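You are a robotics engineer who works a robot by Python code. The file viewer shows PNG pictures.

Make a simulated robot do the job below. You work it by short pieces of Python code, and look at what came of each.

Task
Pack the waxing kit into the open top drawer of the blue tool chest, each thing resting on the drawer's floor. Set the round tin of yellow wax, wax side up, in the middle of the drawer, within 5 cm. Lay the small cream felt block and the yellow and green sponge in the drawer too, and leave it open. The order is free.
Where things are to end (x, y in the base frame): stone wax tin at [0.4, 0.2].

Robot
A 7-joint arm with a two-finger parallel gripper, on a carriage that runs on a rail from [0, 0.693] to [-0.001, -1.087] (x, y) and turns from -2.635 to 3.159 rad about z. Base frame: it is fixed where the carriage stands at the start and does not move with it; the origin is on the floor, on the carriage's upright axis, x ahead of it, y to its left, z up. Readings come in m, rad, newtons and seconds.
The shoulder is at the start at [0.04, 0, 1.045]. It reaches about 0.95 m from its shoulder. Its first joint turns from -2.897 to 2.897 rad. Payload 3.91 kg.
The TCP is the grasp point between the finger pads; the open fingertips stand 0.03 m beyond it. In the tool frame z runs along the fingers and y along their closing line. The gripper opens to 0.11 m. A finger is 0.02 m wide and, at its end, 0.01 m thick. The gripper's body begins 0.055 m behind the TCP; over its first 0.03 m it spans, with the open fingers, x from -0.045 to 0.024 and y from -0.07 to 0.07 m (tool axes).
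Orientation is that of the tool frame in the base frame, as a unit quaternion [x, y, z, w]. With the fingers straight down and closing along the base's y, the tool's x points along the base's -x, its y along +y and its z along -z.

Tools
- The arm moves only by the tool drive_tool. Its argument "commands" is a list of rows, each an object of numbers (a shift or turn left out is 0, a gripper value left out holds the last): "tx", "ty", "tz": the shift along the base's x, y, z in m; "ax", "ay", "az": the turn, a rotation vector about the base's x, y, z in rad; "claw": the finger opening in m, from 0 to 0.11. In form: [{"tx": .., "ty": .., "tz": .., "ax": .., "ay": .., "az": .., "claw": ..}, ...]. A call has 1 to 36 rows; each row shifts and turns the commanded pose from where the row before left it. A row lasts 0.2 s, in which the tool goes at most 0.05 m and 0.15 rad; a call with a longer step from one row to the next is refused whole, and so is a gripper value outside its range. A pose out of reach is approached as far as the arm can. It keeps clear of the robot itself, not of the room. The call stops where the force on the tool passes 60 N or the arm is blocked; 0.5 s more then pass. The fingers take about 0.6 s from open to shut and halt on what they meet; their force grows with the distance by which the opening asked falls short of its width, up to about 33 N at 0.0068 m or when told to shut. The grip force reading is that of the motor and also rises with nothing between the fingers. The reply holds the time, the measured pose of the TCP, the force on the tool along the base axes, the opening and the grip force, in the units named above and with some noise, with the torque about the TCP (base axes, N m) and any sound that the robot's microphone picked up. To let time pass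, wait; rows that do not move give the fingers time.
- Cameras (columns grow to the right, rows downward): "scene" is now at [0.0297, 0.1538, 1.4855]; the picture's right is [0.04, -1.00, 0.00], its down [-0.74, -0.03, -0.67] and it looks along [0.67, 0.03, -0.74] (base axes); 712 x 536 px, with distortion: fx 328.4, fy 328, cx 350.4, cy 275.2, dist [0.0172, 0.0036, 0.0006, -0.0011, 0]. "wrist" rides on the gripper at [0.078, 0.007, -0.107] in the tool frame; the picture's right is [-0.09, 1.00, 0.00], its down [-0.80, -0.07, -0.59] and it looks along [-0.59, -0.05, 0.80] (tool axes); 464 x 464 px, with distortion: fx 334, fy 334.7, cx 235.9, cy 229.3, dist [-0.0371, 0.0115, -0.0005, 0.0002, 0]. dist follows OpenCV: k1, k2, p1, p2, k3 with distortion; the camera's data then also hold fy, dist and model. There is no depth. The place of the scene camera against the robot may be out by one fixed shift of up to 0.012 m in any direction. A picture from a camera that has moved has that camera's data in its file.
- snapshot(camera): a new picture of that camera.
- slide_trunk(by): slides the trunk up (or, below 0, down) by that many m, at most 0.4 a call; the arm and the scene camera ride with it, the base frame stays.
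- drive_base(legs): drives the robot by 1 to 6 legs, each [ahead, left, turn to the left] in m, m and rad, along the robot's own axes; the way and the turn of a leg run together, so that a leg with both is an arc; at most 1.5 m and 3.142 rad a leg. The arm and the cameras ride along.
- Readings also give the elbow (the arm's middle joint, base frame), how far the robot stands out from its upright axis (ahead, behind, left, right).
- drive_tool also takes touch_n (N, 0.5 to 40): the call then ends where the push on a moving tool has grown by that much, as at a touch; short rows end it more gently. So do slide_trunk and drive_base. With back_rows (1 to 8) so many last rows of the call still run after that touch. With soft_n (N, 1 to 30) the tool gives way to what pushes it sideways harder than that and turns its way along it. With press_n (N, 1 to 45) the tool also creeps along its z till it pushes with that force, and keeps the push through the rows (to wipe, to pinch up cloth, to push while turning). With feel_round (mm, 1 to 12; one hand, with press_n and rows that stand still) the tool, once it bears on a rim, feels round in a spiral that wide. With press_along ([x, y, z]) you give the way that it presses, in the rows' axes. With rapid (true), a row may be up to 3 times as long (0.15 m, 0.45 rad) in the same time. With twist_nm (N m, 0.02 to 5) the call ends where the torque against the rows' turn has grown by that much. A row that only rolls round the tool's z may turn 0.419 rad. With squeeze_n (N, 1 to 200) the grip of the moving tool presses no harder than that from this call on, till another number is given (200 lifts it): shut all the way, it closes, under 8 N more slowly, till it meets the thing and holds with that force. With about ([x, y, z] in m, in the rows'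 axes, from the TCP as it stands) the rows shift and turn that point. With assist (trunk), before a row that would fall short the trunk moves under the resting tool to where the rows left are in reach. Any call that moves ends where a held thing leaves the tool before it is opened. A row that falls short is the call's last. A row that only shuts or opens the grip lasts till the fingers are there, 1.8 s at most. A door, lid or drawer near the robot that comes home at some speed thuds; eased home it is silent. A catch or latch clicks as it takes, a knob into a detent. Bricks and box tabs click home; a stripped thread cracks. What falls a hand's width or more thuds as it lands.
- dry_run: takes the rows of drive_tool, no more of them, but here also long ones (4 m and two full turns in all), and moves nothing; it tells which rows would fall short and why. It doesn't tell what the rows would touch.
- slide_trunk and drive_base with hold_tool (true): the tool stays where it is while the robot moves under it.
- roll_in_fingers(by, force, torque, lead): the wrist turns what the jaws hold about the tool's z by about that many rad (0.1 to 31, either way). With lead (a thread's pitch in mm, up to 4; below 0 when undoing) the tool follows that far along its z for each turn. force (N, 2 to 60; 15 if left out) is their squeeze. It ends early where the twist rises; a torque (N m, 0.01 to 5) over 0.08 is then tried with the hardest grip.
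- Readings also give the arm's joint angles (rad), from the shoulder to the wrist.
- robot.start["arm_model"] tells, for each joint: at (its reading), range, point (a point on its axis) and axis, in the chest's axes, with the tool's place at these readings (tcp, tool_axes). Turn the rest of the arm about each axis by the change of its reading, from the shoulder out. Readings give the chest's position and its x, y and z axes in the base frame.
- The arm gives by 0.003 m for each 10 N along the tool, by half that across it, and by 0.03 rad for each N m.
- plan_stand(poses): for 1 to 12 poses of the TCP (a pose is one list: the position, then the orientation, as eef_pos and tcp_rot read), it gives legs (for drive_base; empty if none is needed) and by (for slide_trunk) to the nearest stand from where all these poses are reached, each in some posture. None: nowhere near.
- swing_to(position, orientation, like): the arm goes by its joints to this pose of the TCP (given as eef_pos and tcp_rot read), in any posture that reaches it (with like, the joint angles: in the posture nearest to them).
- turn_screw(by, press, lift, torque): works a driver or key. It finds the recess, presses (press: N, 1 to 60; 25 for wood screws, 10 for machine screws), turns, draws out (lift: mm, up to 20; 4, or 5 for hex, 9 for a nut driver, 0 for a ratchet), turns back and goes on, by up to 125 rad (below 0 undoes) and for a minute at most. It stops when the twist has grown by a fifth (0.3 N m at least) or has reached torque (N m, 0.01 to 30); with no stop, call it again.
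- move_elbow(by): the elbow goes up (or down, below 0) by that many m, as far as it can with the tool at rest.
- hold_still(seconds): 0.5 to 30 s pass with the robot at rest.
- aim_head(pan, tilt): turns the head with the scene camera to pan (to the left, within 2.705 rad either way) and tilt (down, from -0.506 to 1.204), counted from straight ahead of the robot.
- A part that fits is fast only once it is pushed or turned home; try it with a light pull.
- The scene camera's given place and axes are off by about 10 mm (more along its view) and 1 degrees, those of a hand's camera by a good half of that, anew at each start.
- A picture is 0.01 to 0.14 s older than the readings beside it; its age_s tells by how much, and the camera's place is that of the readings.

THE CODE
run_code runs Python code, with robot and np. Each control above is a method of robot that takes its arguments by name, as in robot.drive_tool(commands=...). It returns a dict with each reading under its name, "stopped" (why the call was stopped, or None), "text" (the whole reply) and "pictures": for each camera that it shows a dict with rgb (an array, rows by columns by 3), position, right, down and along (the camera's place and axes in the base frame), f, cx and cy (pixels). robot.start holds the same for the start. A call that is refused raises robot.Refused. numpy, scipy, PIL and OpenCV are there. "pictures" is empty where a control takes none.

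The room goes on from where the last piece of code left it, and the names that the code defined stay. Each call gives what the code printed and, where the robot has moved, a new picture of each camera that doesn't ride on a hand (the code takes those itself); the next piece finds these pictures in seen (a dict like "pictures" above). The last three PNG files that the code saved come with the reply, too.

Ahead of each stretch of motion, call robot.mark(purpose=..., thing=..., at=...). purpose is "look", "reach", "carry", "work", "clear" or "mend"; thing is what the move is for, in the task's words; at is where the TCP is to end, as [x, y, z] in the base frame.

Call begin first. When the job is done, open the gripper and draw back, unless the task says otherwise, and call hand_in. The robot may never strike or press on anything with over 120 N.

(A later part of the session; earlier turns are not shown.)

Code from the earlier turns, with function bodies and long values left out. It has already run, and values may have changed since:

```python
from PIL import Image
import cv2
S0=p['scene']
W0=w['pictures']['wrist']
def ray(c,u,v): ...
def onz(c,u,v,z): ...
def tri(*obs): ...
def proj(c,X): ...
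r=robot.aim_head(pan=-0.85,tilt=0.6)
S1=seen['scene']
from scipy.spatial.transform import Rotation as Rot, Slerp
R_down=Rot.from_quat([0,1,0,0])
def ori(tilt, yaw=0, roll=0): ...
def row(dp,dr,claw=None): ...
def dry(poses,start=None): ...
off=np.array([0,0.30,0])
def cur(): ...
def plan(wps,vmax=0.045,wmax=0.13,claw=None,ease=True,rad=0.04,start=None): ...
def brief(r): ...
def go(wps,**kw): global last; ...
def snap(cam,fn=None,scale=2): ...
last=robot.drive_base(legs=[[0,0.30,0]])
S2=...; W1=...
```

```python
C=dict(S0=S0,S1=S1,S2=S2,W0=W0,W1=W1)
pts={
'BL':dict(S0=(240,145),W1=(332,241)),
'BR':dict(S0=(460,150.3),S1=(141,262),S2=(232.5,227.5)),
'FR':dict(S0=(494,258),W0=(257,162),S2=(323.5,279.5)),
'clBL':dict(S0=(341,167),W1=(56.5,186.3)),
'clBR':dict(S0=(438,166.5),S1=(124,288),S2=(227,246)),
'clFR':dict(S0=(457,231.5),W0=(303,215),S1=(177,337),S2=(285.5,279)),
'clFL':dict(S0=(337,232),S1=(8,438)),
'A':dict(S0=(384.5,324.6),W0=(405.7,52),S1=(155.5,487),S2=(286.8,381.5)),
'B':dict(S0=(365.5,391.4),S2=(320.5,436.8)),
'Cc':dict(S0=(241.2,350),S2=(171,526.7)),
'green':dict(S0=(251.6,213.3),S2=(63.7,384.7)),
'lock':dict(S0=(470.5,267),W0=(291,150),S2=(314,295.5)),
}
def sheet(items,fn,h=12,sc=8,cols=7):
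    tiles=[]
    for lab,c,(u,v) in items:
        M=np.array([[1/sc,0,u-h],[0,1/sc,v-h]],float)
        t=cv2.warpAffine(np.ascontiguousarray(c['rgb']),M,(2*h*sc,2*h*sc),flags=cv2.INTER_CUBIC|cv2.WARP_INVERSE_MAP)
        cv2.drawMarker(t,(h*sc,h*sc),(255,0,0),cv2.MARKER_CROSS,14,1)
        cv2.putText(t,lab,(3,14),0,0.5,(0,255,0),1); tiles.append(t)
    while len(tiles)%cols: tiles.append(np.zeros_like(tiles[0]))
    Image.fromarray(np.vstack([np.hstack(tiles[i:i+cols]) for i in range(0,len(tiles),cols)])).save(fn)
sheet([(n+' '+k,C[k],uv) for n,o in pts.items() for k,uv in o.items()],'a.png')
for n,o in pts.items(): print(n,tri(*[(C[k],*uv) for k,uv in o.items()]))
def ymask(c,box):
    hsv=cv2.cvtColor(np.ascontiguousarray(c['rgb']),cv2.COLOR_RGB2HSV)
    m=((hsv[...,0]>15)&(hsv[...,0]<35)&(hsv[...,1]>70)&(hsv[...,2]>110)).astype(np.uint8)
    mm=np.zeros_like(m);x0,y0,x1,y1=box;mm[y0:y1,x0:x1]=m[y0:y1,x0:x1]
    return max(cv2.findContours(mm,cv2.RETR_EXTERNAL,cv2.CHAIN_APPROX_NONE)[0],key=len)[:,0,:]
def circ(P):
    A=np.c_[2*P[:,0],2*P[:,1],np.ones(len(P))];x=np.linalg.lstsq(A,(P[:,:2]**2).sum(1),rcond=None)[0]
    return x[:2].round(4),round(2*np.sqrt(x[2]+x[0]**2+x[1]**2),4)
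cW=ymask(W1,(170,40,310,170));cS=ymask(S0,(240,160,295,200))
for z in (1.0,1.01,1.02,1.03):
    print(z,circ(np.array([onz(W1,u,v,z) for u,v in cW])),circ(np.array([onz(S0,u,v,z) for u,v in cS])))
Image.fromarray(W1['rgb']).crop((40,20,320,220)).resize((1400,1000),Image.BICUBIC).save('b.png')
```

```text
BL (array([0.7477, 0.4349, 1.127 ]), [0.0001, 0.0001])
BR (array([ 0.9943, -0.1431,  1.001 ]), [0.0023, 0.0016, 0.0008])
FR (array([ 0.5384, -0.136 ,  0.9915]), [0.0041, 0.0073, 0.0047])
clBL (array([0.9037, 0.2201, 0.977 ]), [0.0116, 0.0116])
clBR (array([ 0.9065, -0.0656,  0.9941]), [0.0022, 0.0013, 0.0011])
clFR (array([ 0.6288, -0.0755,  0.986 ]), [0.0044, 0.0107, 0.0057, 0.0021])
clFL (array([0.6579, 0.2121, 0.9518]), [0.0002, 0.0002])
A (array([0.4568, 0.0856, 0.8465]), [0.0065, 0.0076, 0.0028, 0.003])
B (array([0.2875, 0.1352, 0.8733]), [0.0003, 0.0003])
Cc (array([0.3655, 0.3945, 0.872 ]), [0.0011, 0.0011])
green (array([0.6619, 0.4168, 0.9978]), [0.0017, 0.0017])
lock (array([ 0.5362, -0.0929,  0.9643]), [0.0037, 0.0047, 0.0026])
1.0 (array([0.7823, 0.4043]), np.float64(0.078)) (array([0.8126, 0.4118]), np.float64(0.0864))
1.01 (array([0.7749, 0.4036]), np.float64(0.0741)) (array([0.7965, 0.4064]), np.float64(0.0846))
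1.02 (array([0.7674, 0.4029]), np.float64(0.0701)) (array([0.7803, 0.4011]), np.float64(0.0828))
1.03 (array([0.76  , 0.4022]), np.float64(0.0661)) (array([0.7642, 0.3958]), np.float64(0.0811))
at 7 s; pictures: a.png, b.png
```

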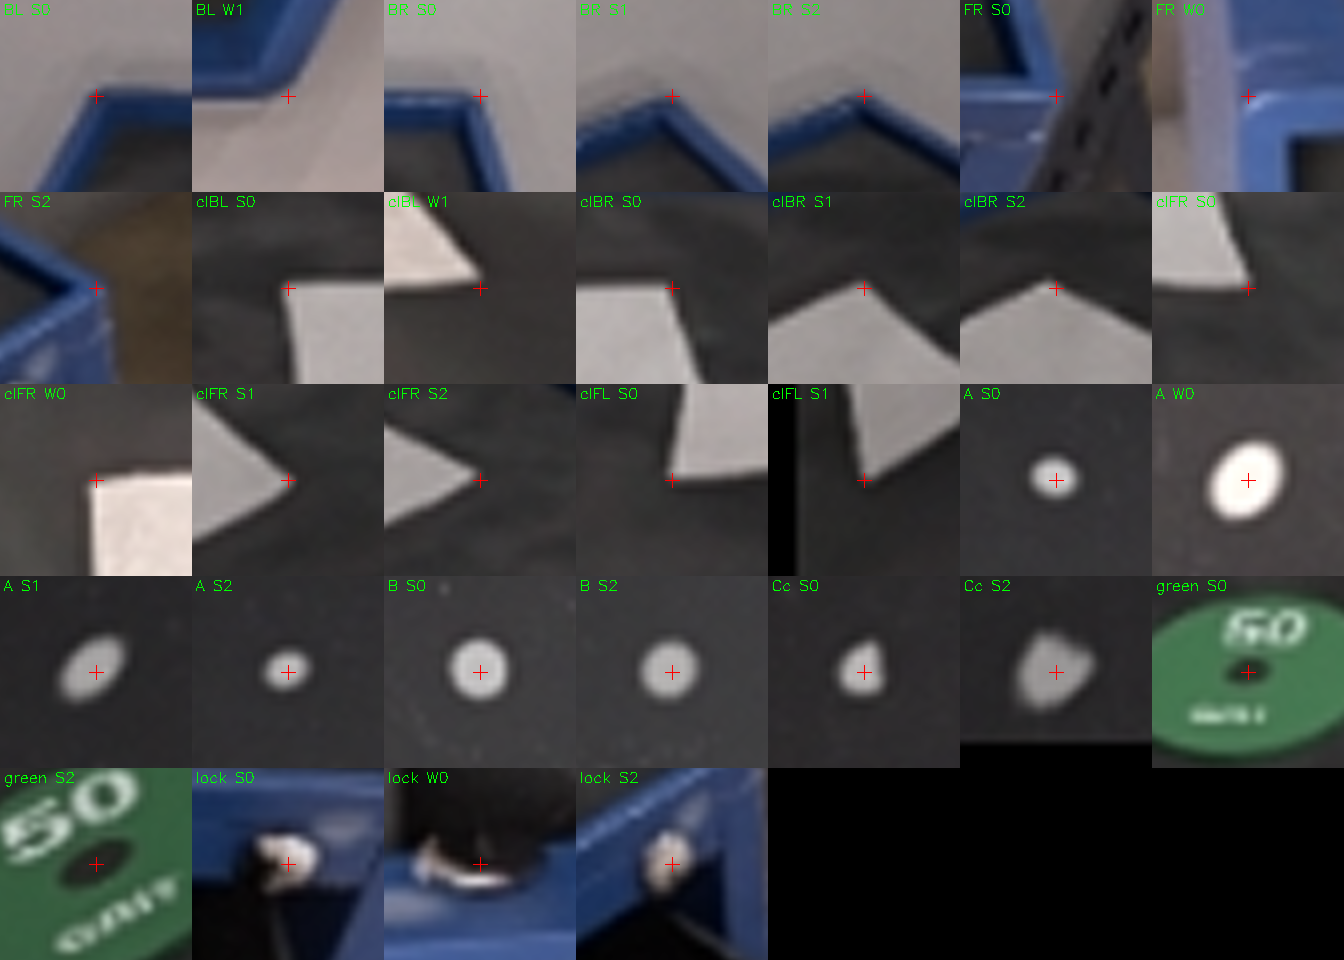

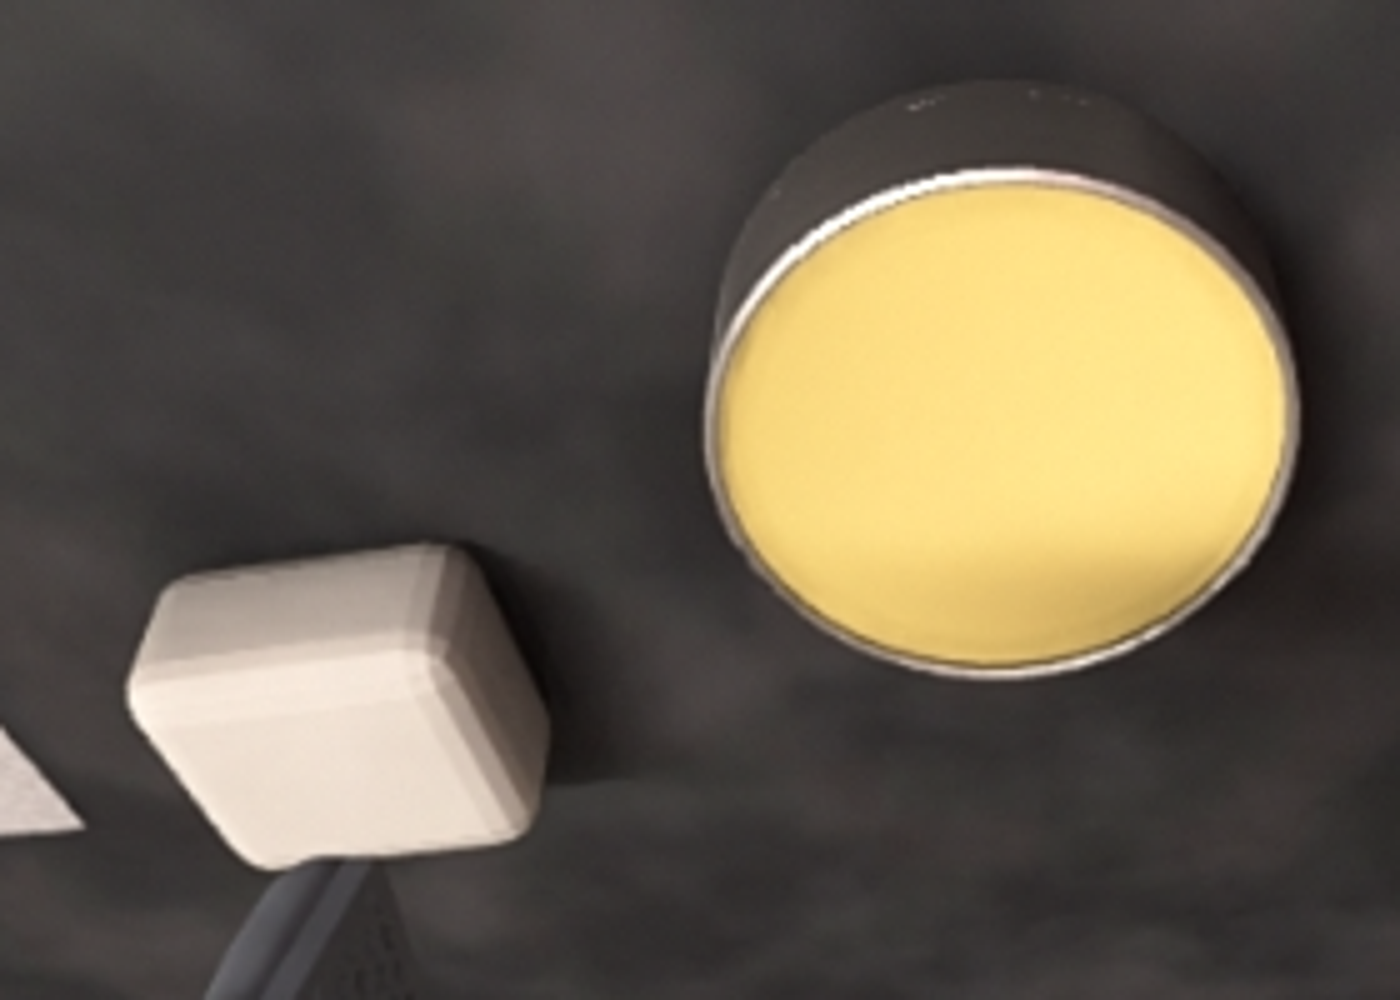

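```python
from scipy.optimize import least_squares
pts={
'BL':dict(S0=(239.8,144.3),W1=(331.5,240.8)),
'BR':dict(S0=(460,149.8),S1=(141,261.7),S2=(232.4,227.2)),
'FR':dict(S0=(494,258),W0=(257,162),S2=(323.7,279.2)),
'clBL':dict(S0=(340.3,166.3),W1=(56.7,185.4)),
'clBR':dict(S0=(437.4,166.1),S1=(124,287.3),S2=(226.4,245.2)),
'clFR':dict(S0=(457.2,231.7),W0=(302.2,214.9),S1=(177.4,337.1),S2=(285.6,278.3)),
'clFL':dict(S0=(336.7,232),S1=(8.2,438.4)),
'A':dict(S0=(384.2,324.3),W0=(405.5,52),S1=(155,486.5),S2=(286.6,381.3)),
'B':dict(S0=(365.4,391.1),S2=(320.1,436.5)),
'Cc':dict(S0=(241.0,349.8),S2=(170.6,526.6)),
'green':dict(S0=(251.4,213.1),S2=(63.5,384.7)),
}
planes=dict(top=['clBL','clBR','clFR','clFL','green'],rim=['BL','BR','FR'],floor=['A','B','Cc'])
def fix(c,e):
    B=np.c_[c['right'],c['down'],c['along']]
    B2=B@Rot.from_rotvec(e[:3]).as_matrix()
    d=dict(c);d['position']=np.array(c['position'])+B@e[3:6];d['right'],d['down'],d['along']=B2.T
    return d
def subpix_contour(c,cont):
    # move contour points outward by half a pixel
    m=cont.mean(0);d=cont-m;return cont+0.5*d/np.linalg.norm(d,axis=1)[:,None]
circles={'W1':subpix_contour(W1,cW.astype(float))[::12],'S0':subpix_contour(S0,cS.astype(float))[::5]}
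def solve(pts,planes,circles,zs=dict(top=0.98,rim=0.99,floor=0.85),verbose=True):
    names=list(pts);pl=list(planes);cams=list(C)
    X0=[]
    for n in names:
        g=[k for k in pl if n in planes[k]]
        k0=list(pts[n])[0]
        X0.append(onz(C[k0],*pts[n][k0],zs[g[0]]) if g else tri(*[(C[k],*uv) for k,uv in pts[n].items()])[0])
    x0=np.r_[np.zeros(12),np.zeros(6*len(cams)),[zs[k] for k in pl],[0.78,0.40,1.01,0.038],np.ravel(X0)]
    def unpack(x):
        eS,eW=x[:6],x[6:12];i=12;ec=x[i:i+6*len(cams)].reshape(-1,6);i+=6*len(cams)
        z=x[i:i+len(pl)];i+=len(pl);t=x[i:i+4];X=x[i+4:].reshape(-1,3)
        CC={k:fix(C[k],(eS if k[0]=='S' else eW)+ec[j]) for j,k in enumerate(cams)}
        return eS,eW,ec,z,t,X,CC
    def f(x):
        eS,eW,ec,z,t,X,CC=unpack(x);r=[eS[:3]/0.012,eS[3:]/0.008,eW[:3]/0.007,eW[3:]/0.004,(ec[:,:3]/0.0015).ravel(),(ec[:,3:]/0.001).ravel()]
        for n,P in zip(names,X):
            for k,uv in pts[n].items(): r.append((proj(CC[k],P)-uv)/0.5)
            for j,g in enumerate(pl):
                if n in planes[g]: r.append([(P[2]-z[j])/0.0015])
        for k,cs in circles.items():
            sg=0.0006 if k[0]=='W' else 0.003
            r.append([(np.linalg.norm(onz(CC[k],u,v,t[2])[:2]-t[:2])-t[3])/sg for u,v in cs])
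        return np.concatenate(r)
    o=least_squares(f,x0,loss='soft_l1',x_scale=0.01)
    eS,eW,ec,z,t,X,CC=unpack(o.x)
    sd=np.sqrt(np.diag(np.linalg.inv(o.jac.T@o.jac)));i=12+6*len(cams)
    if verbose:
        print('cost',o.cost,'eS',eS.round(4),'eW',eW.round(4));print(dict(zip(pl,z.round(4))),sd[i:i+len(pl)].round(4),'tin',t.round(4),sd[i+len(pl):i+len(pl)+4].round(4))
        for n,P in zip(names,X): print(n,P.round(4),{k:(proj(CC[k],P)-uv).round(1).tolist() for k,uv in pts[n].items()})
    return eS,eW,dict(zip(pl,z)),t,dict(zip(names,X)),CC
eS,eW,Z,tin,XX,CC=solve(pts,planes,circles)
```

```text
cost 13.712053051772227 eS [-0.0187 -0.0068 -0.0059  0.0077  0.0049  0.0116] eW [ 0.0006  0.0045 -0.0019 -0.0004 -0.0007 -0.005 ]
{'top': np.float64(0.9599), 'rim': np.float64(0.966), 'floor': np.float64(0.8307)} [0.0053 0.0055 0.0059] tin [0.7923 0.4059 0.9829 0.0433] [0.0049 0.0032 0.0062 0.0006]
BL [1.0063 0.5406 0.966 ] {'S0': [-0.1, 0.0], 'W1': [-0.1, 0.0]}
BR [ 1.0048 -0.1436  0.9658] {'S0': [0.1, 0.2], 'S1': [-0.1, -0.0], 'S2': [0.0, -0.2]}
FR [ 0.5417 -0.1376  0.9661] {'S0': [0.0, -0.0], 'W0': [0.1, 0.2], 'S2': [0.5, 0.3]}
clBL [0.9046 0.2184 0.9598] {'S0': [-0.1, 0.1], 'W1': [-0.0, 0.0]}
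clBR [ 0.9184 -0.0659  0.9598] {'S0': [0.2, 0.1], 'S1': [-0.2, -0.0], 'S2': [-0.0, -0.0]}
clFR [ 0.6332 -0.0757  0.9601] {'S0': [-0.1, -0.7], 'W0': [-0.1, -0.1], 'S1': [0.4, 0.3], 'S2': [-0.2, -0.1]}
clFL [0.6167 0.2069 0.9599] {'S0': [-0.0, -0.1], 'S1': [0.0, 0.0]}
A [0.4502 0.089  0.8306] {'S0': [-0.1, -0.1], 'W0': [-0.0, -0.2], 'S1': [0.1, -0.2], 'S2': [-0.3, 0.1]}
B [0.2921 0.1291 0.8308] {'S0': [0.1, 0.0], 'S2': [-0.1, 0.0]}
Cc [0.3702 0.3996 0.8307] {'S0': [0.0, 0.1], 'S2': [-0.1, -0.0]}
green [0.6763 0.4234 0.96  ] {'S0': [0.1, 0.0], 'S2': [-0.0, 0.0]}
at 7 s; pictures: none, as the robot has not moved
```

```python
def toolpt(r,p): return np.array(r['eef_pos'])+Rot.from_quat(r['tcp_rot']).apply(p)
for y in (-0.055,0.055):
    print([proj(CC['W1'],toolpt(last,[x,y,0.03])).round(1)*2 for x in (0.01,-0.01)],[proj(W1,toolpt(last,[x,y,0.03])).round(1)*2 for x in (0.01,-0.01)])
for z in (0.95,0.955,0.96): print(z,onz(CC['W1'],242,35.5,z))
go([((0.770,0.403,1.045),ori(20,7))],vmax=0.035)
W2=snap('wrist','a.png'); rW2=last
```

```text
[array([229.6, 366.8]), array([252.8, 436.6])] [array([222.8, 362. ]), array([247.6, 434.2])]
[array([701.8, 330.2]), array([692.2, 404.8])] [array([710.8, 323. ]), array([700.6, 400.6])]
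0.95 [0.75218671 0.40651133 0.95      ]
0.955 [0.74977289 0.40618028 0.955     ]
0.96 [0.74735907 0.40584923 0.96      ]
{'stopped': None, 'clock': 8.5, 'eef_pos': [0.7696, 0.4057, 1.0424], 'tcp_rot': [-0.059, 0.983, 0.012, 0.175], 'ft_force': [0.6, 0.2, 0.0], 'width': 0.11, 'finger_force': 0.0, 'joint angles': [-0.07, 0.838, 0.166, 0.948, -0.157, 1.014, 0.098], 'elbow': [0.3457, 0.329, 1.2703], 'robot x, y, heading': [-0.0004, 0.3009, -0.002], 'chest position': [0.0011, 0.3006, 1.0453]}
["joints allow a turn about the tool's z of: [3.142, -3.316]"]
at 9 s; pictures: scene, a.png
```

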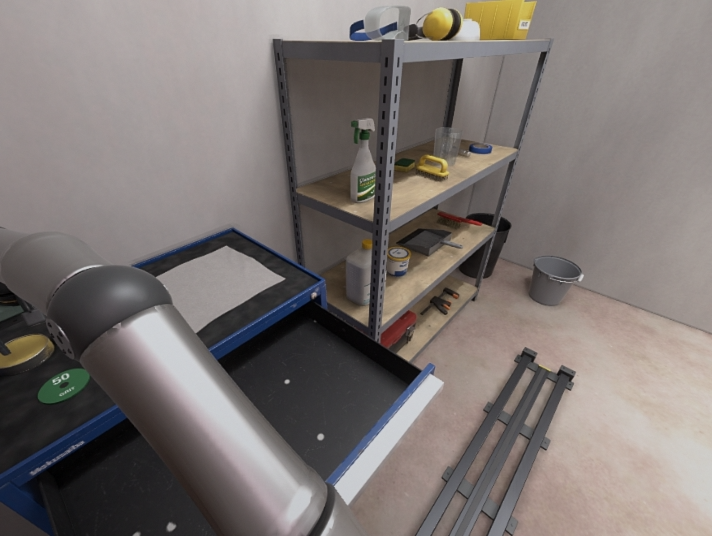

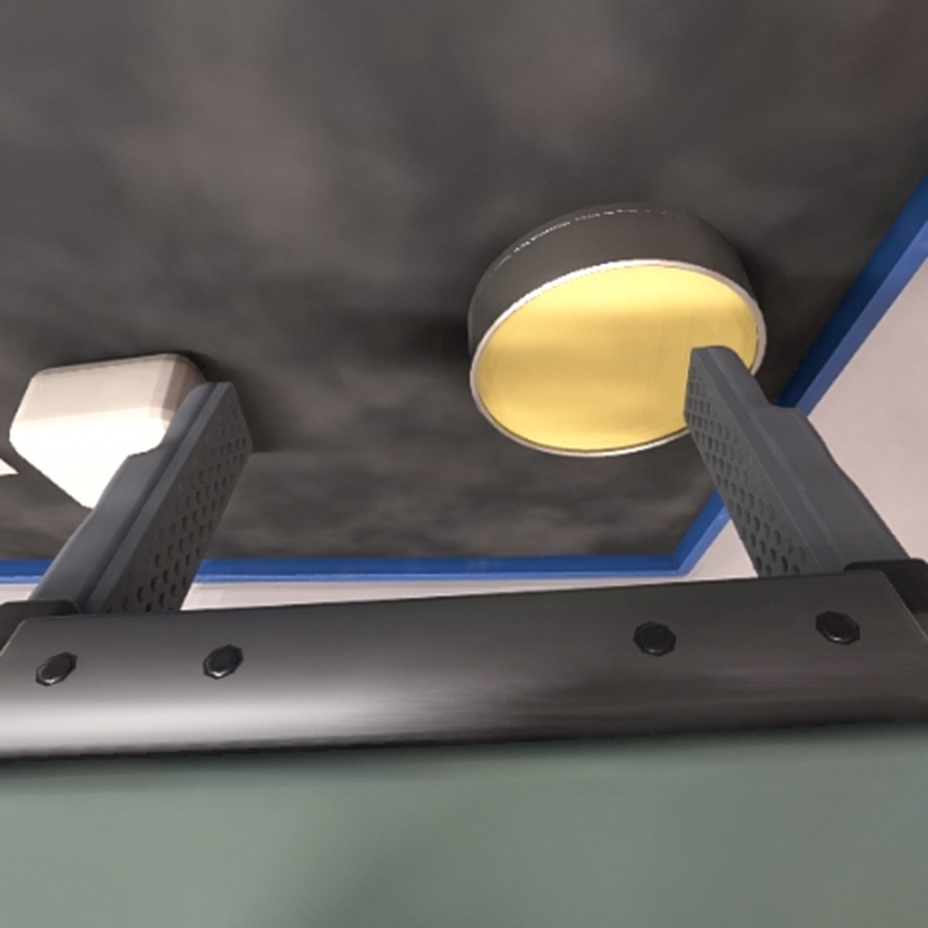

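```python
import time
print(last['text'])
time.sleep(1.0)
W2b=snap('wrist'); S3=snap('scene')
print(np.abs(W2b['rgb'].astype(int)-W2['rgb']).mean())
c2=ymask(W2,(220,110,400,240)); c2b=ymask(W2b,(220,110,400,240))
print(c2.mean(0),c2b.mean(0))
W2f=fix(W2b,eW)
keep=np.array([not(u>338 and v>168) for u,v in c2b])
c2k=subpix_contour(W2b,c2b.astype(float))[keep]
for z in (0.975,0.98,0.983,0.986,0.99,1.0):
    print(z,circ(np.array([onz(CC['W1'],u,v,z) for u,v in subpix_contour(W1,cW.astype(float))])),circ(np.array([onz(W2f,u,v,z) for u,v in c2k])))
print('BL',proj(W2f,XX['BL']),'clBL',proj(W2f,XX['clBL']))
a=np.hstack([S2['rgb'][280:420,0:140],S3['rgb'][280:420,0:140]])
Image.fromarray(a).resize((1400,700),Image.BICUBIC).save('a.png')
Image.fromarray(W2b['rgb']).crop((0,80,464,310)).resize((1856,920),Image.BICUBIC).save('b.png')
```

```text
clock: 8.5
eef_pos: [0.7696, 0.4057, 1.0424]
tcp_rot: [-0.059, 0.983, 0.012, 0.175]
ft_force: [0.6, 0.2, 0.0]
wrist_torque: [0.01, -0.01, 0.02]
width: 0.11
finger_force: 0.0
joint angles: [-0.07, 0.838, 0.166, 0.948, -0.157, 1.014, 0.098]
elbow: [0.3457, 0.329, 1.2703]
joints allow a turn about the tool's z of: [3.142, -3.316]
trunk travel left (down, up): [-0.49, 0.1]
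robot x, y, heading: [-0.0004, 0.3009, -0.002]
stands out: [0.796, 0.209, 0.602, 1.598]
chest position: [0.0011, 0.3006, 1.0453]
chest axes: [[1.0, -0.0016, 0.0], [0.0016, 1.0, 0.0], [0.0, 0.0, 1.0]]
head pan, tilt: [-0.852, 0.6]
1.3202273459175584
[311.88829787 178.79255319] [312.11375661 178.98941799]
0.975 (array([0.7982, 0.4065]), np.float64(0.0898)) (array([0.8225, 0.4575]), np.float64(0.091))
0.98 (array([0.7945, 0.4062]), np.float64(0.0878)) (array([0.8167, 0.4555]), np.float64(0.0878))
0.983 (array([0.7923, 0.4059]), np.float64(0.0866)) (array([0.8132, 0.4542]), np.float64(0.0859))
0.986 (array([0.7901, 0.4057]), np.float64(0.0854)) (array([0.8097, 0.453 ]), np.float64(0.084))
0.99 (array([0.7871, 0.4054]), np.float64(0.0838)) (array([0.8051, 0.4514]), np.float64(0.0814))
1.0 (array([0.7796, 0.4047]), np.float64(0.0798)) (array([0.7934, 0.4473]), np.float64(0.075))
BL [341.824257   286.64084158] clBL [  8.59496545 236.13709313]
at 9 s; pictures: a.png, b.png
```

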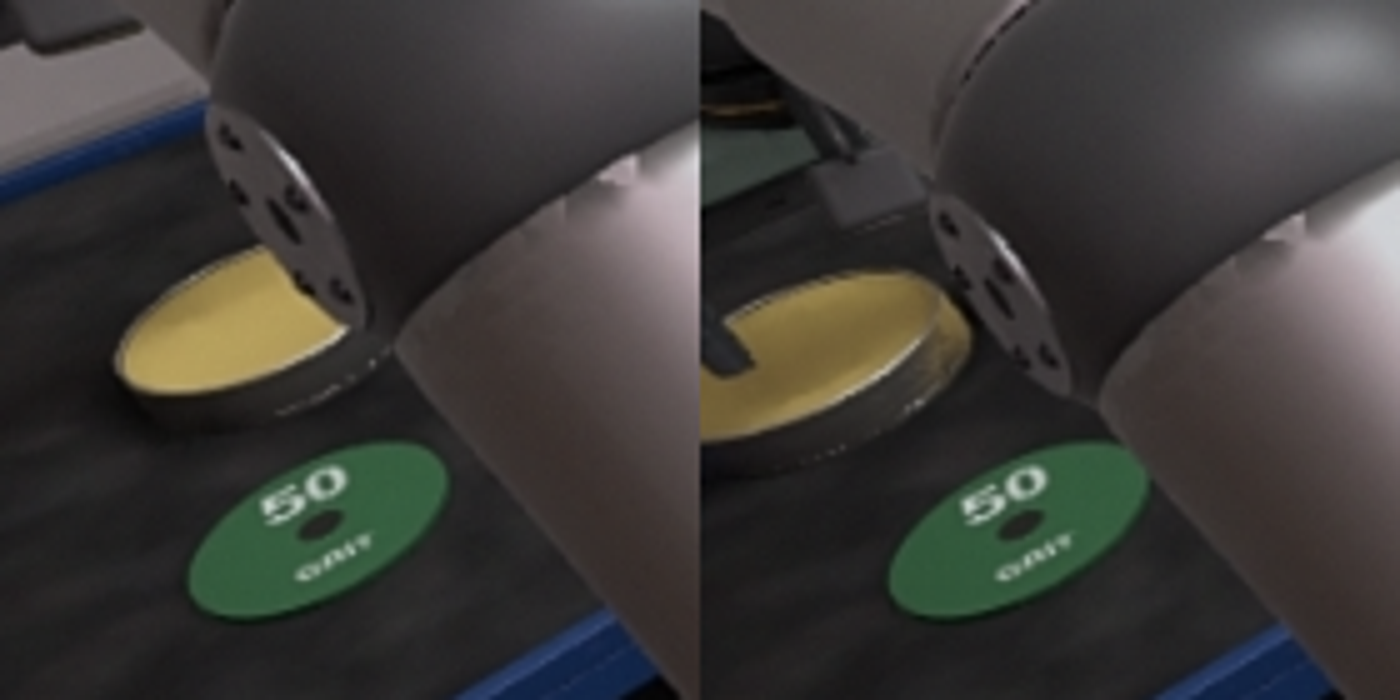

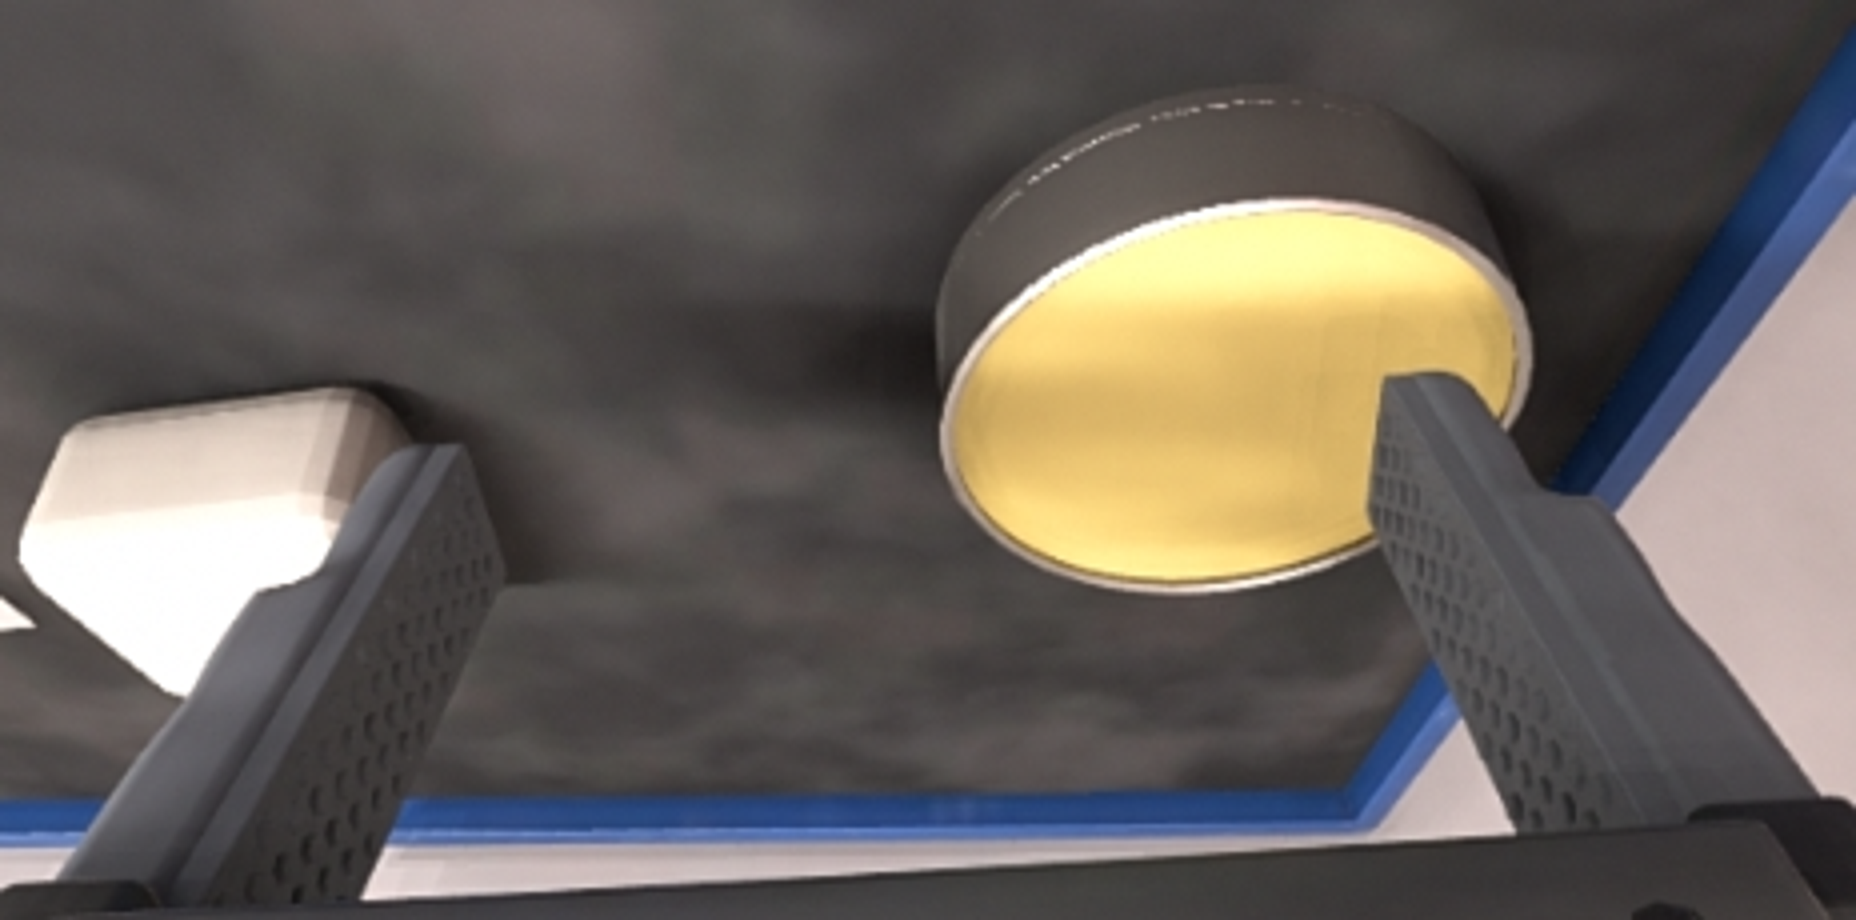

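```python
Qt=ori(22,9)
print(dry([((0.797,0.452,1.034),Qt),((0.8075,0.4537,0.994),Qt)])['text'])
robot.mark(purpose='reach',thing='round tin of yellow wax',at=[0.8075,0.4537,0.994])
go([((0.797,0.452,1.036),Qt),((0.8075,0.4537,0.995),Qt)],vmax=0.018,rad=0.012)
W3=snap('wrist','a.png'); rW3=last
```

```text
every row is in reach
{'stopped': None, 'clock': 10.3, 'eef_pos': [0.8056, 0.4506, 0.9957], 'tcp_rot': [-0.079, 0.979, 0.013, 0.189], 'ft_force': [-0.5, 0.2, -0.9], 'width': 0.11, 'finger_force': 0.1, 'joint angles': [-0.145, 1.023, 0.155, 0.73, -0.178, 1.018, 0.105], 'elbow': [0.3781, 0.3535, 1.2123], 'robot x, y, heading': [-0.0004, 0.3008, -0.002], 'chest position': [0.0012, 0.3006, 1.0453]}
["joints allow a turn about the tool's z of: [3.142, -3.316]"]
at 10 s; pictures: scene, a.png
```

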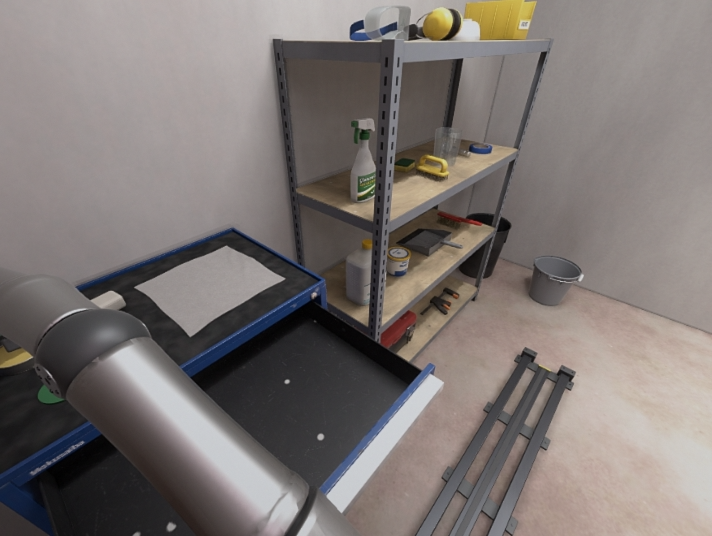

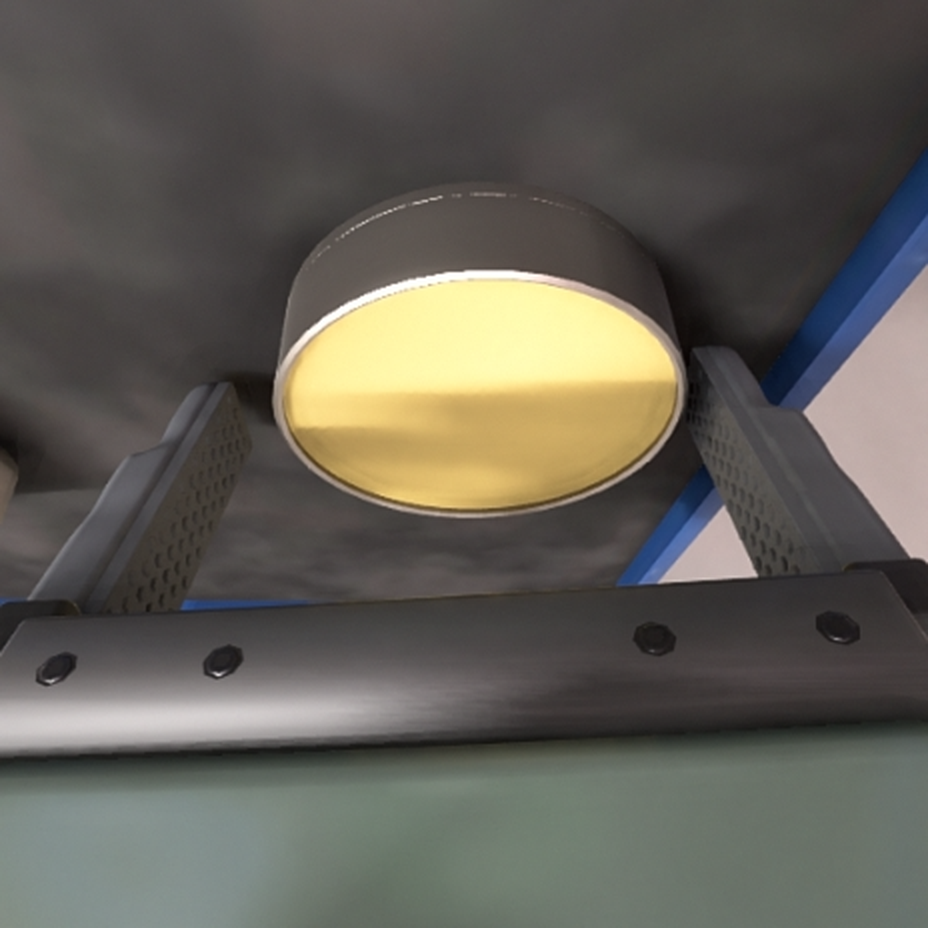

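```python
W3f=fix(W3,eW)
c3=subpix_contour(W3,ymask(W3,(130,120,350,270)).astype(float))
for z in (0.975,0.98,0.983,0.986,0.99):
    print(z,circ(np.array([onz(W2f,u,v,z) for u,v in c2k])),circ(np.array([onz(W3f,u,v,z) for u,v in c3])))
for z in (0.95,0.955,0.96): print(z,onz(W3f,237,91,z))
print('tip mid',toolpt(last,[0,0,0.03]),'low corner',toolpt(last,[0.01,0,0.03]))
```

```text
0.975 (array([0.8225, 0.4575]), np.float64(0.091)) (array([0.8235, 0.4557]), np.float64(0.0928))
0.98 (array([0.8167, 0.4555]), np.float64(0.0878)) (array([0.8164, 0.4548]), np.float64(0.0878))
0.983 (array([0.8132, 0.4542]), np.float64(0.0859)) (array([0.8121, 0.4543]), np.float64(0.0848))
0.986 (array([0.8097, 0.453 ]), np.float64(0.084)) (array([0.8078, 0.4539]), np.float64(0.0819))
0.99 (array([0.8051, 0.4514]), np.float64(0.0814)) (array([0.8021, 0.4532]), np.float64(0.0779))
0.95 [0.77505066 0.45107639 0.95      ]
0.955 [0.77148039 0.45062543 0.955     ]
0.96 [0.76791012 0.45017447 0.96      ]
tip mid [0.81663393 0.45225853 0.96785217] low corner [0.80747269 0.45076171 0.96413314]
at 10 s; pictures: none, as the robot has not moved
```

```python
last=robot.drive_tool(commands=[row([0.0015,0.0028,-0.003],[0,0,0],0.10),row([0,0,0],[0,0,0],0.0)],squeeze_n=25); brief(last)
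rG=last
W4=snap('wrist','a.png')
```

```text
{'stopped': None, 'clock': 11.4, 'eef_pos': [0.8082, 0.4538, 0.9921], 'tcp_rot': [-0.078, 0.979, 0.014, 0.189], 'ft_force': [-0.6, 0.0, 1.1], 'width': 0.0886, 'finger_force': 23.0, 'joint angles': [-0.15, 1.035, 0.155, 0.714, -0.18, 1.023, 0.108], 'elbow': [0.3803, 0.3585, 1.209], 'robot x, y, heading': [-0.0004, 0.3008, -0.002], 'chest position': [0.0011, 0.3005, 1.0453]}
["joints allow a turn about the tool's z of: [3.142, -3.316]"]
at 11 s; pictures: scene, a.png
```

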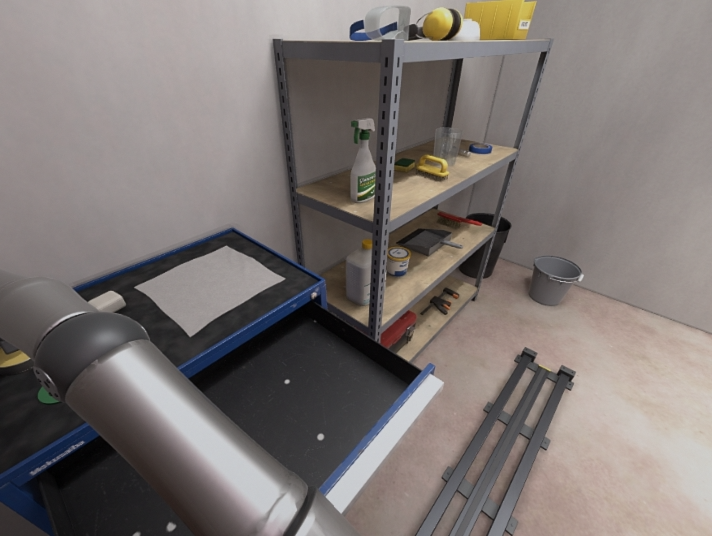

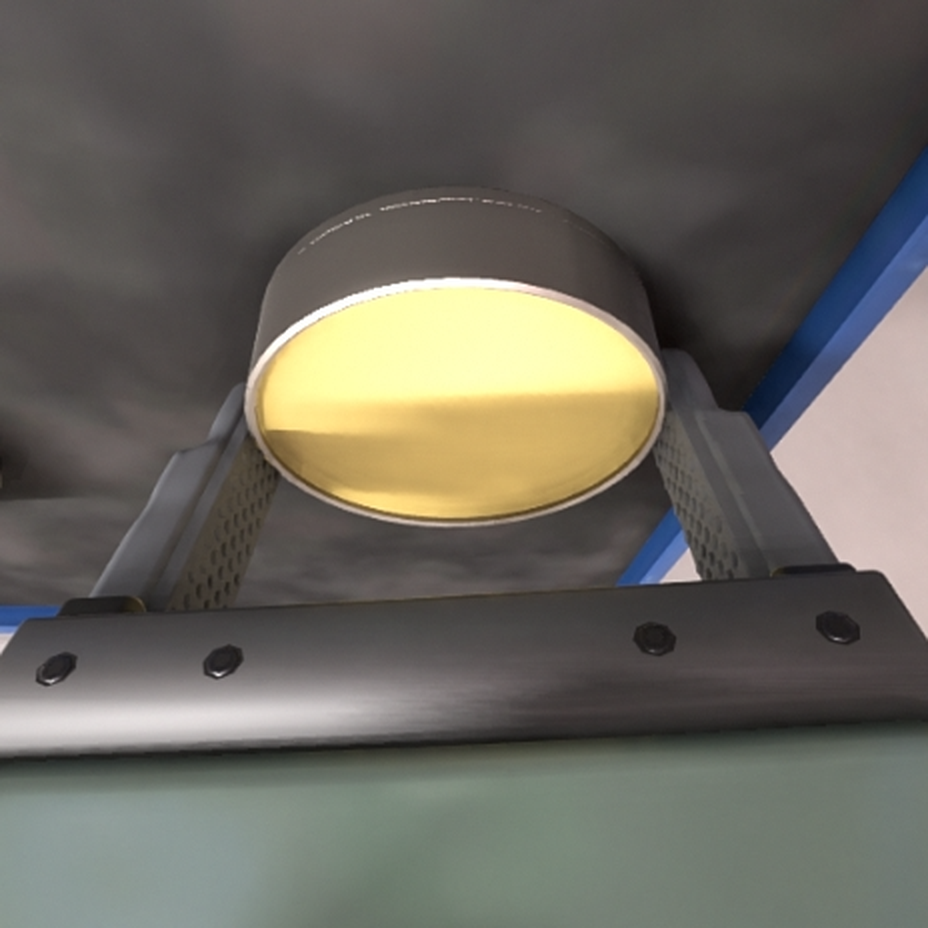

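```python
Qd=ori(22,-15)
wp=[((0.795,0.448,1.05),ori(22,8)),((0.43,0.225,1.045),ori(22,-12)),((0.392,0.202,0.885),Qd)]
d=dry(wp);print(d['text'])
if d['text'].startswith('every'):
    robot.mark(purpose='carry',thing='round tin of yellow wax',at=[0.392,0.202,0.863])
    go(wp,vmax=0.04,rad=0.05)
    W5=snap('wrist','a.png'); rW5=last
```

```text
every row is in reach
{'stopped': None, 'clock': 15.5, 'eef_pos': [0.3934, 0.2022, 0.888], 'tcp_rot': [0.125, 0.973, -0.024, 0.192], 'ft_force': [0.3, -0.2, -1.2], 'width': 0.0886, 'finger_force': 22.5, 'joint angles': [0.314, 0.253, 0.042, 2.548, 0.045, -0.047, -0.068], 'elbow': [0.1684, 0.2612, 1.4009], 'robot x, y, heading': [-0.0004, 0.3009, -0.002], 'chest position': [0.001, 0.3006, 1.0453]}
["joints allow a turn about the tool's z of: [4.538, -4.363]"]
at 15 s; pictures: scene, a.png
```

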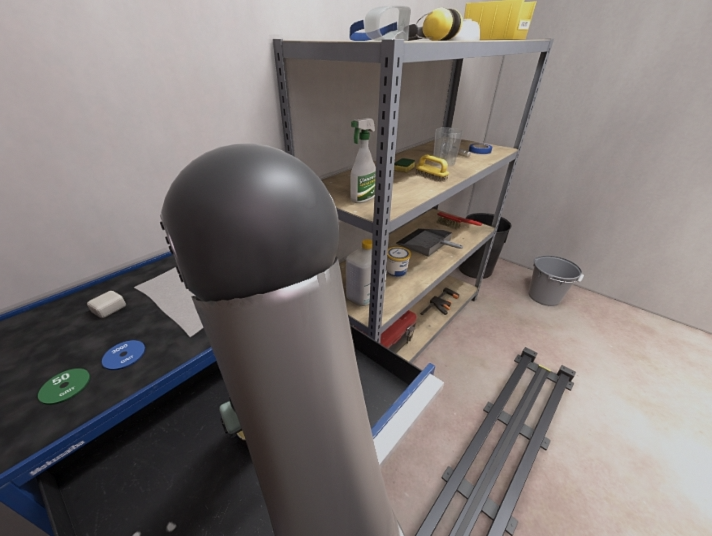

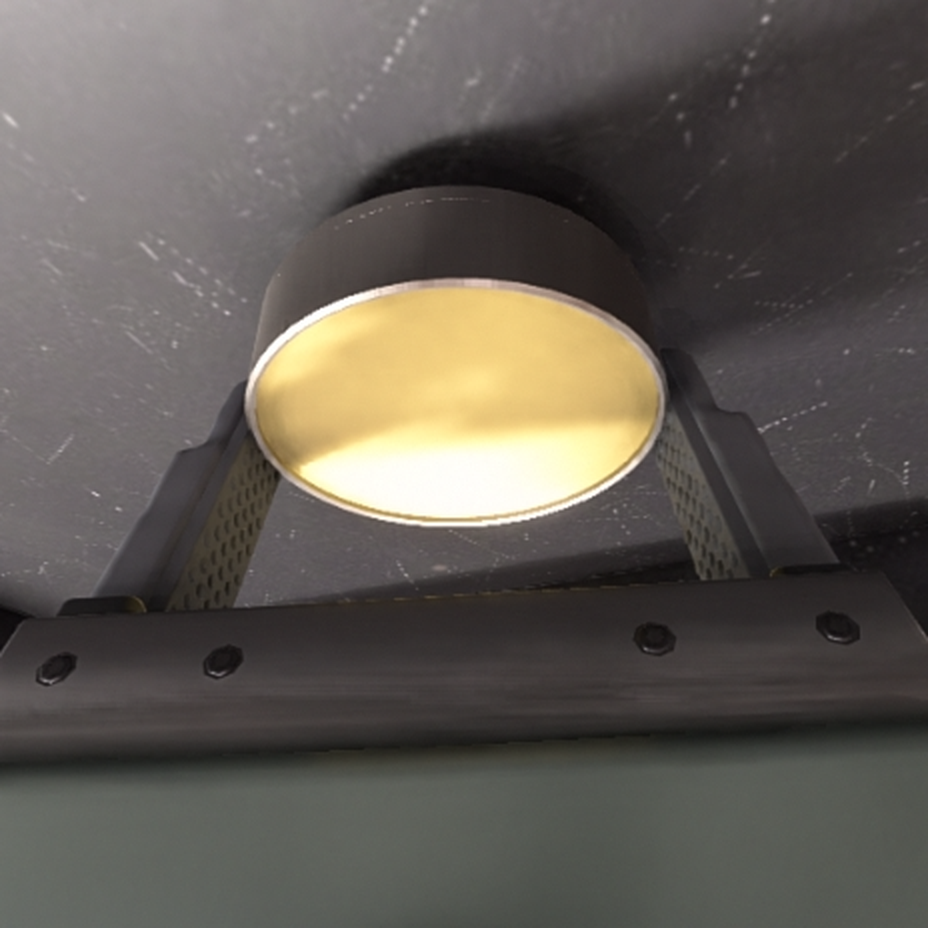

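```python
rows=[row([0,0,-0.005],[0,0,0]) for _ in range(8)]
print(robot.dry_run(commands=rows)['text'])
last=robot.drive_tool(commands=rows,touch_n=3); brief(last); print(last['wrist_torque'])
W6=snap('wrist','a.png'); rW6=last
```

```text
every row is in reach
{'stopped': "stopped in row 5: the force on the tool changed by as much as was asked; the commanded pose now lies on the row's line, as far along as the tool got", 'clock': 17.0, 'eef_pos': [0.3922, 0.2021, 0.8691], 'tcp_rot': [0.124, 0.973, -0.025, 0.192], 'ft_force': [0.1, -0.1, 0.0], 'width': 0.0886, 'finger_force': 23.4, 'joint angles': [0.311, 0.312, 0.038, 2.552, 0.045, -0.112, -0.068], 'elbow': [0.1856, 0.2553, 1.3954], 'robot x, y, heading': [-0.0004, 0.3008, -0.002], 'chest position': [0.0011, 0.3006, 1.0452]}
["joints allow a turn about the tool's z of: [4.538, -4.538]", "stopped in row 5: the force on the tool changed by as much as was asked; the commanded pose now lies on the row's line, as far along as the tool got"]
[-0.06, 0.06, 0.02]
at 17 s; pictures: scene, a.png
```

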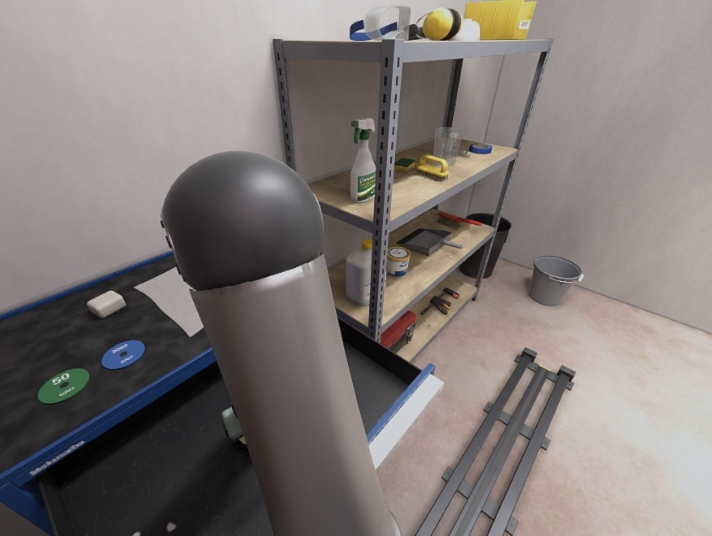

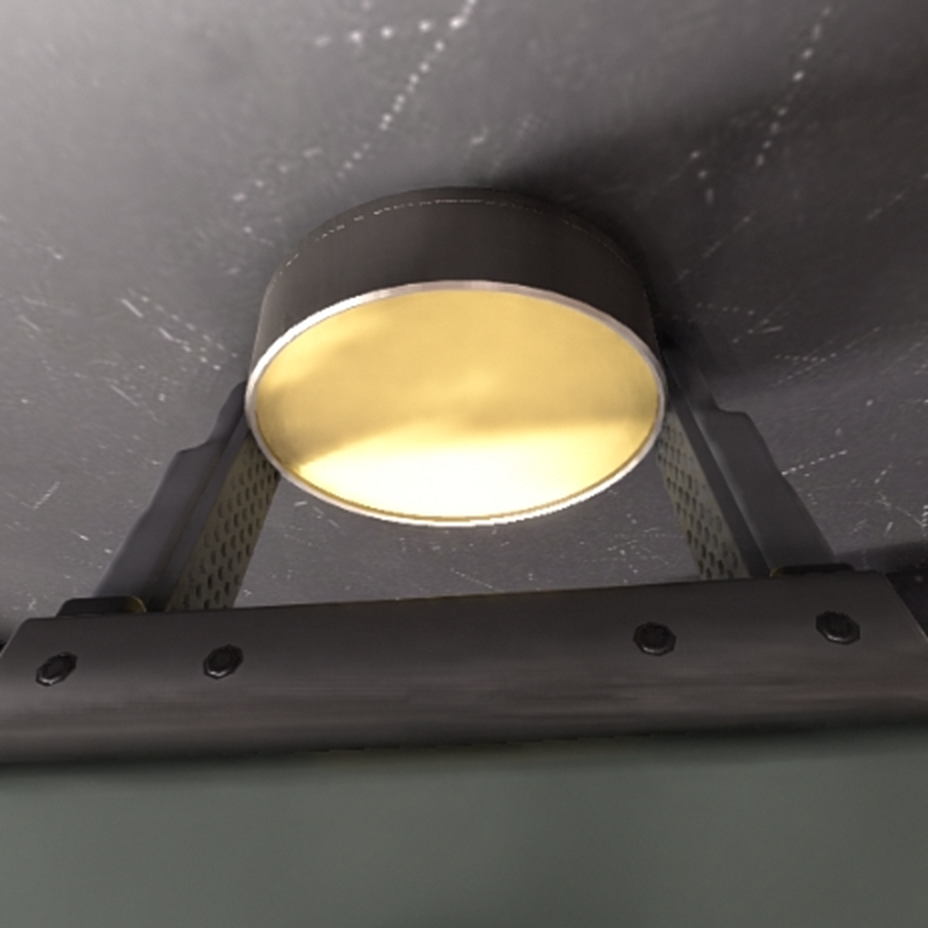

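```python
S4=snap('scene'); S4f=fix(S4,eS)
def blob(c,box,thr,excl=None):
    g=c['rgb'].astype(float).mean(2);m=np.zeros(g.shape,np.uint8);x0,y0,x1,y1=box
    m[y0:y1,x0:x1]=g[y0:y1,x0:x1]>thr
    m=cv2.morphologyEx(m,cv2.MORPH_OPEN,np.ones((3,3)))
    return max(cv2.findContours(m,cv2.RETR_EXTERNAL,cv2.CHAIN_APPROX_NONE)[0],key=len)[:,0,:].astype(float)
fW=blob(W1,(62,120,155,196),95);fS=blob(S0,(296,155,332,186),105);fS4=blob(S4,(80,284,132,325),90)
dirs=np.array([[np.cos(a),np.sin(a)] for a in np.linspace(0,2*np.pi,32,endpoint=False)])
sph=np.array([[np.cos(a)*np.cos(b),np.sin(a)*np.cos(b),np.sin(b)] for a in np.linspace(0,2*np.pi,16,endpoint=False) for b in np.linspace(-np.pi/2,np.pi/2,9)])
def boxpts(q,z0):
    cx,cy,yaw,a,b,h,rr=q
    cs=np.array([[sx*(a/2-rr),sy*(b/2-rr),h/2+sz*(h/2-rr)] for sx in(-1,1) for sy in(-1,1) for sz in(-1,1)])
    P=(cs[:,None]+rr*sph[None]).reshape(-1,3)
    return Rot.from_euler('z',yaw).apply(P)+[cx,cy,z0]
def projs(c,X):
    X=X-c['position'];P=np.c_[X@c['right'],X@c['down'],X@c['along']]
    K=np.array([[c['f'],0,c['cx']],[0,c['fy'],c['cy']],[0,0,1.]])
    return cv2.projectPoints(P,np.zeros(3),np.zeros(3),K,np.array(c['dist'],float))[0][:,0]
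def fitbox(views,q0,z0):
    def f(q):
        P=boxpts(q,z0);return np.concatenate([((projs(c,P)@dirs.T).max(0)-(ct@dirs.T).max(0)-0.4)*w_ for c,ct,w_ in views])
    o=least_squares(f,q0,x_scale=0.01,loss='soft_l1');return o.x,o.cost
for views in ([(CC['W1'],fW,1)],[(CC['W1'],fW,1),(CC['S0'],fS,0.7),(S4f,fS4,0.7)],[(CC['S0'],fS,0.7),(S4f,fS4,0.7)]):
    q,cost=fitbox(views,[0.89,0.29,0,0.05,0.06,0.03,0.006],0.958);print(q.round(4),np.degrees(q[2]).round(1),cost)
im=W1['rgb'].copy()
for u,v in fW.astype(int): im[v,u]=(255,0,0)
Image.fromarray(im).crop((50,110,170,210)).resize((960,800),Image.NEAREST).save('a.png')
```

```text
[0.8591 0.287  0.1672 0.0492 0.0533 0.0283 0.0015] 9.6 9.254279567955908
[0.8561 0.2886 0.1739 0.0538 0.0579 0.0343 0.0088] 10.0 16.385242453876046
[0.8557 0.2888 0.1786 0.054  0.0602 0.0366 0.0112] 10.2 3.8974501074350547
at 17 s; pictures: a.png
```

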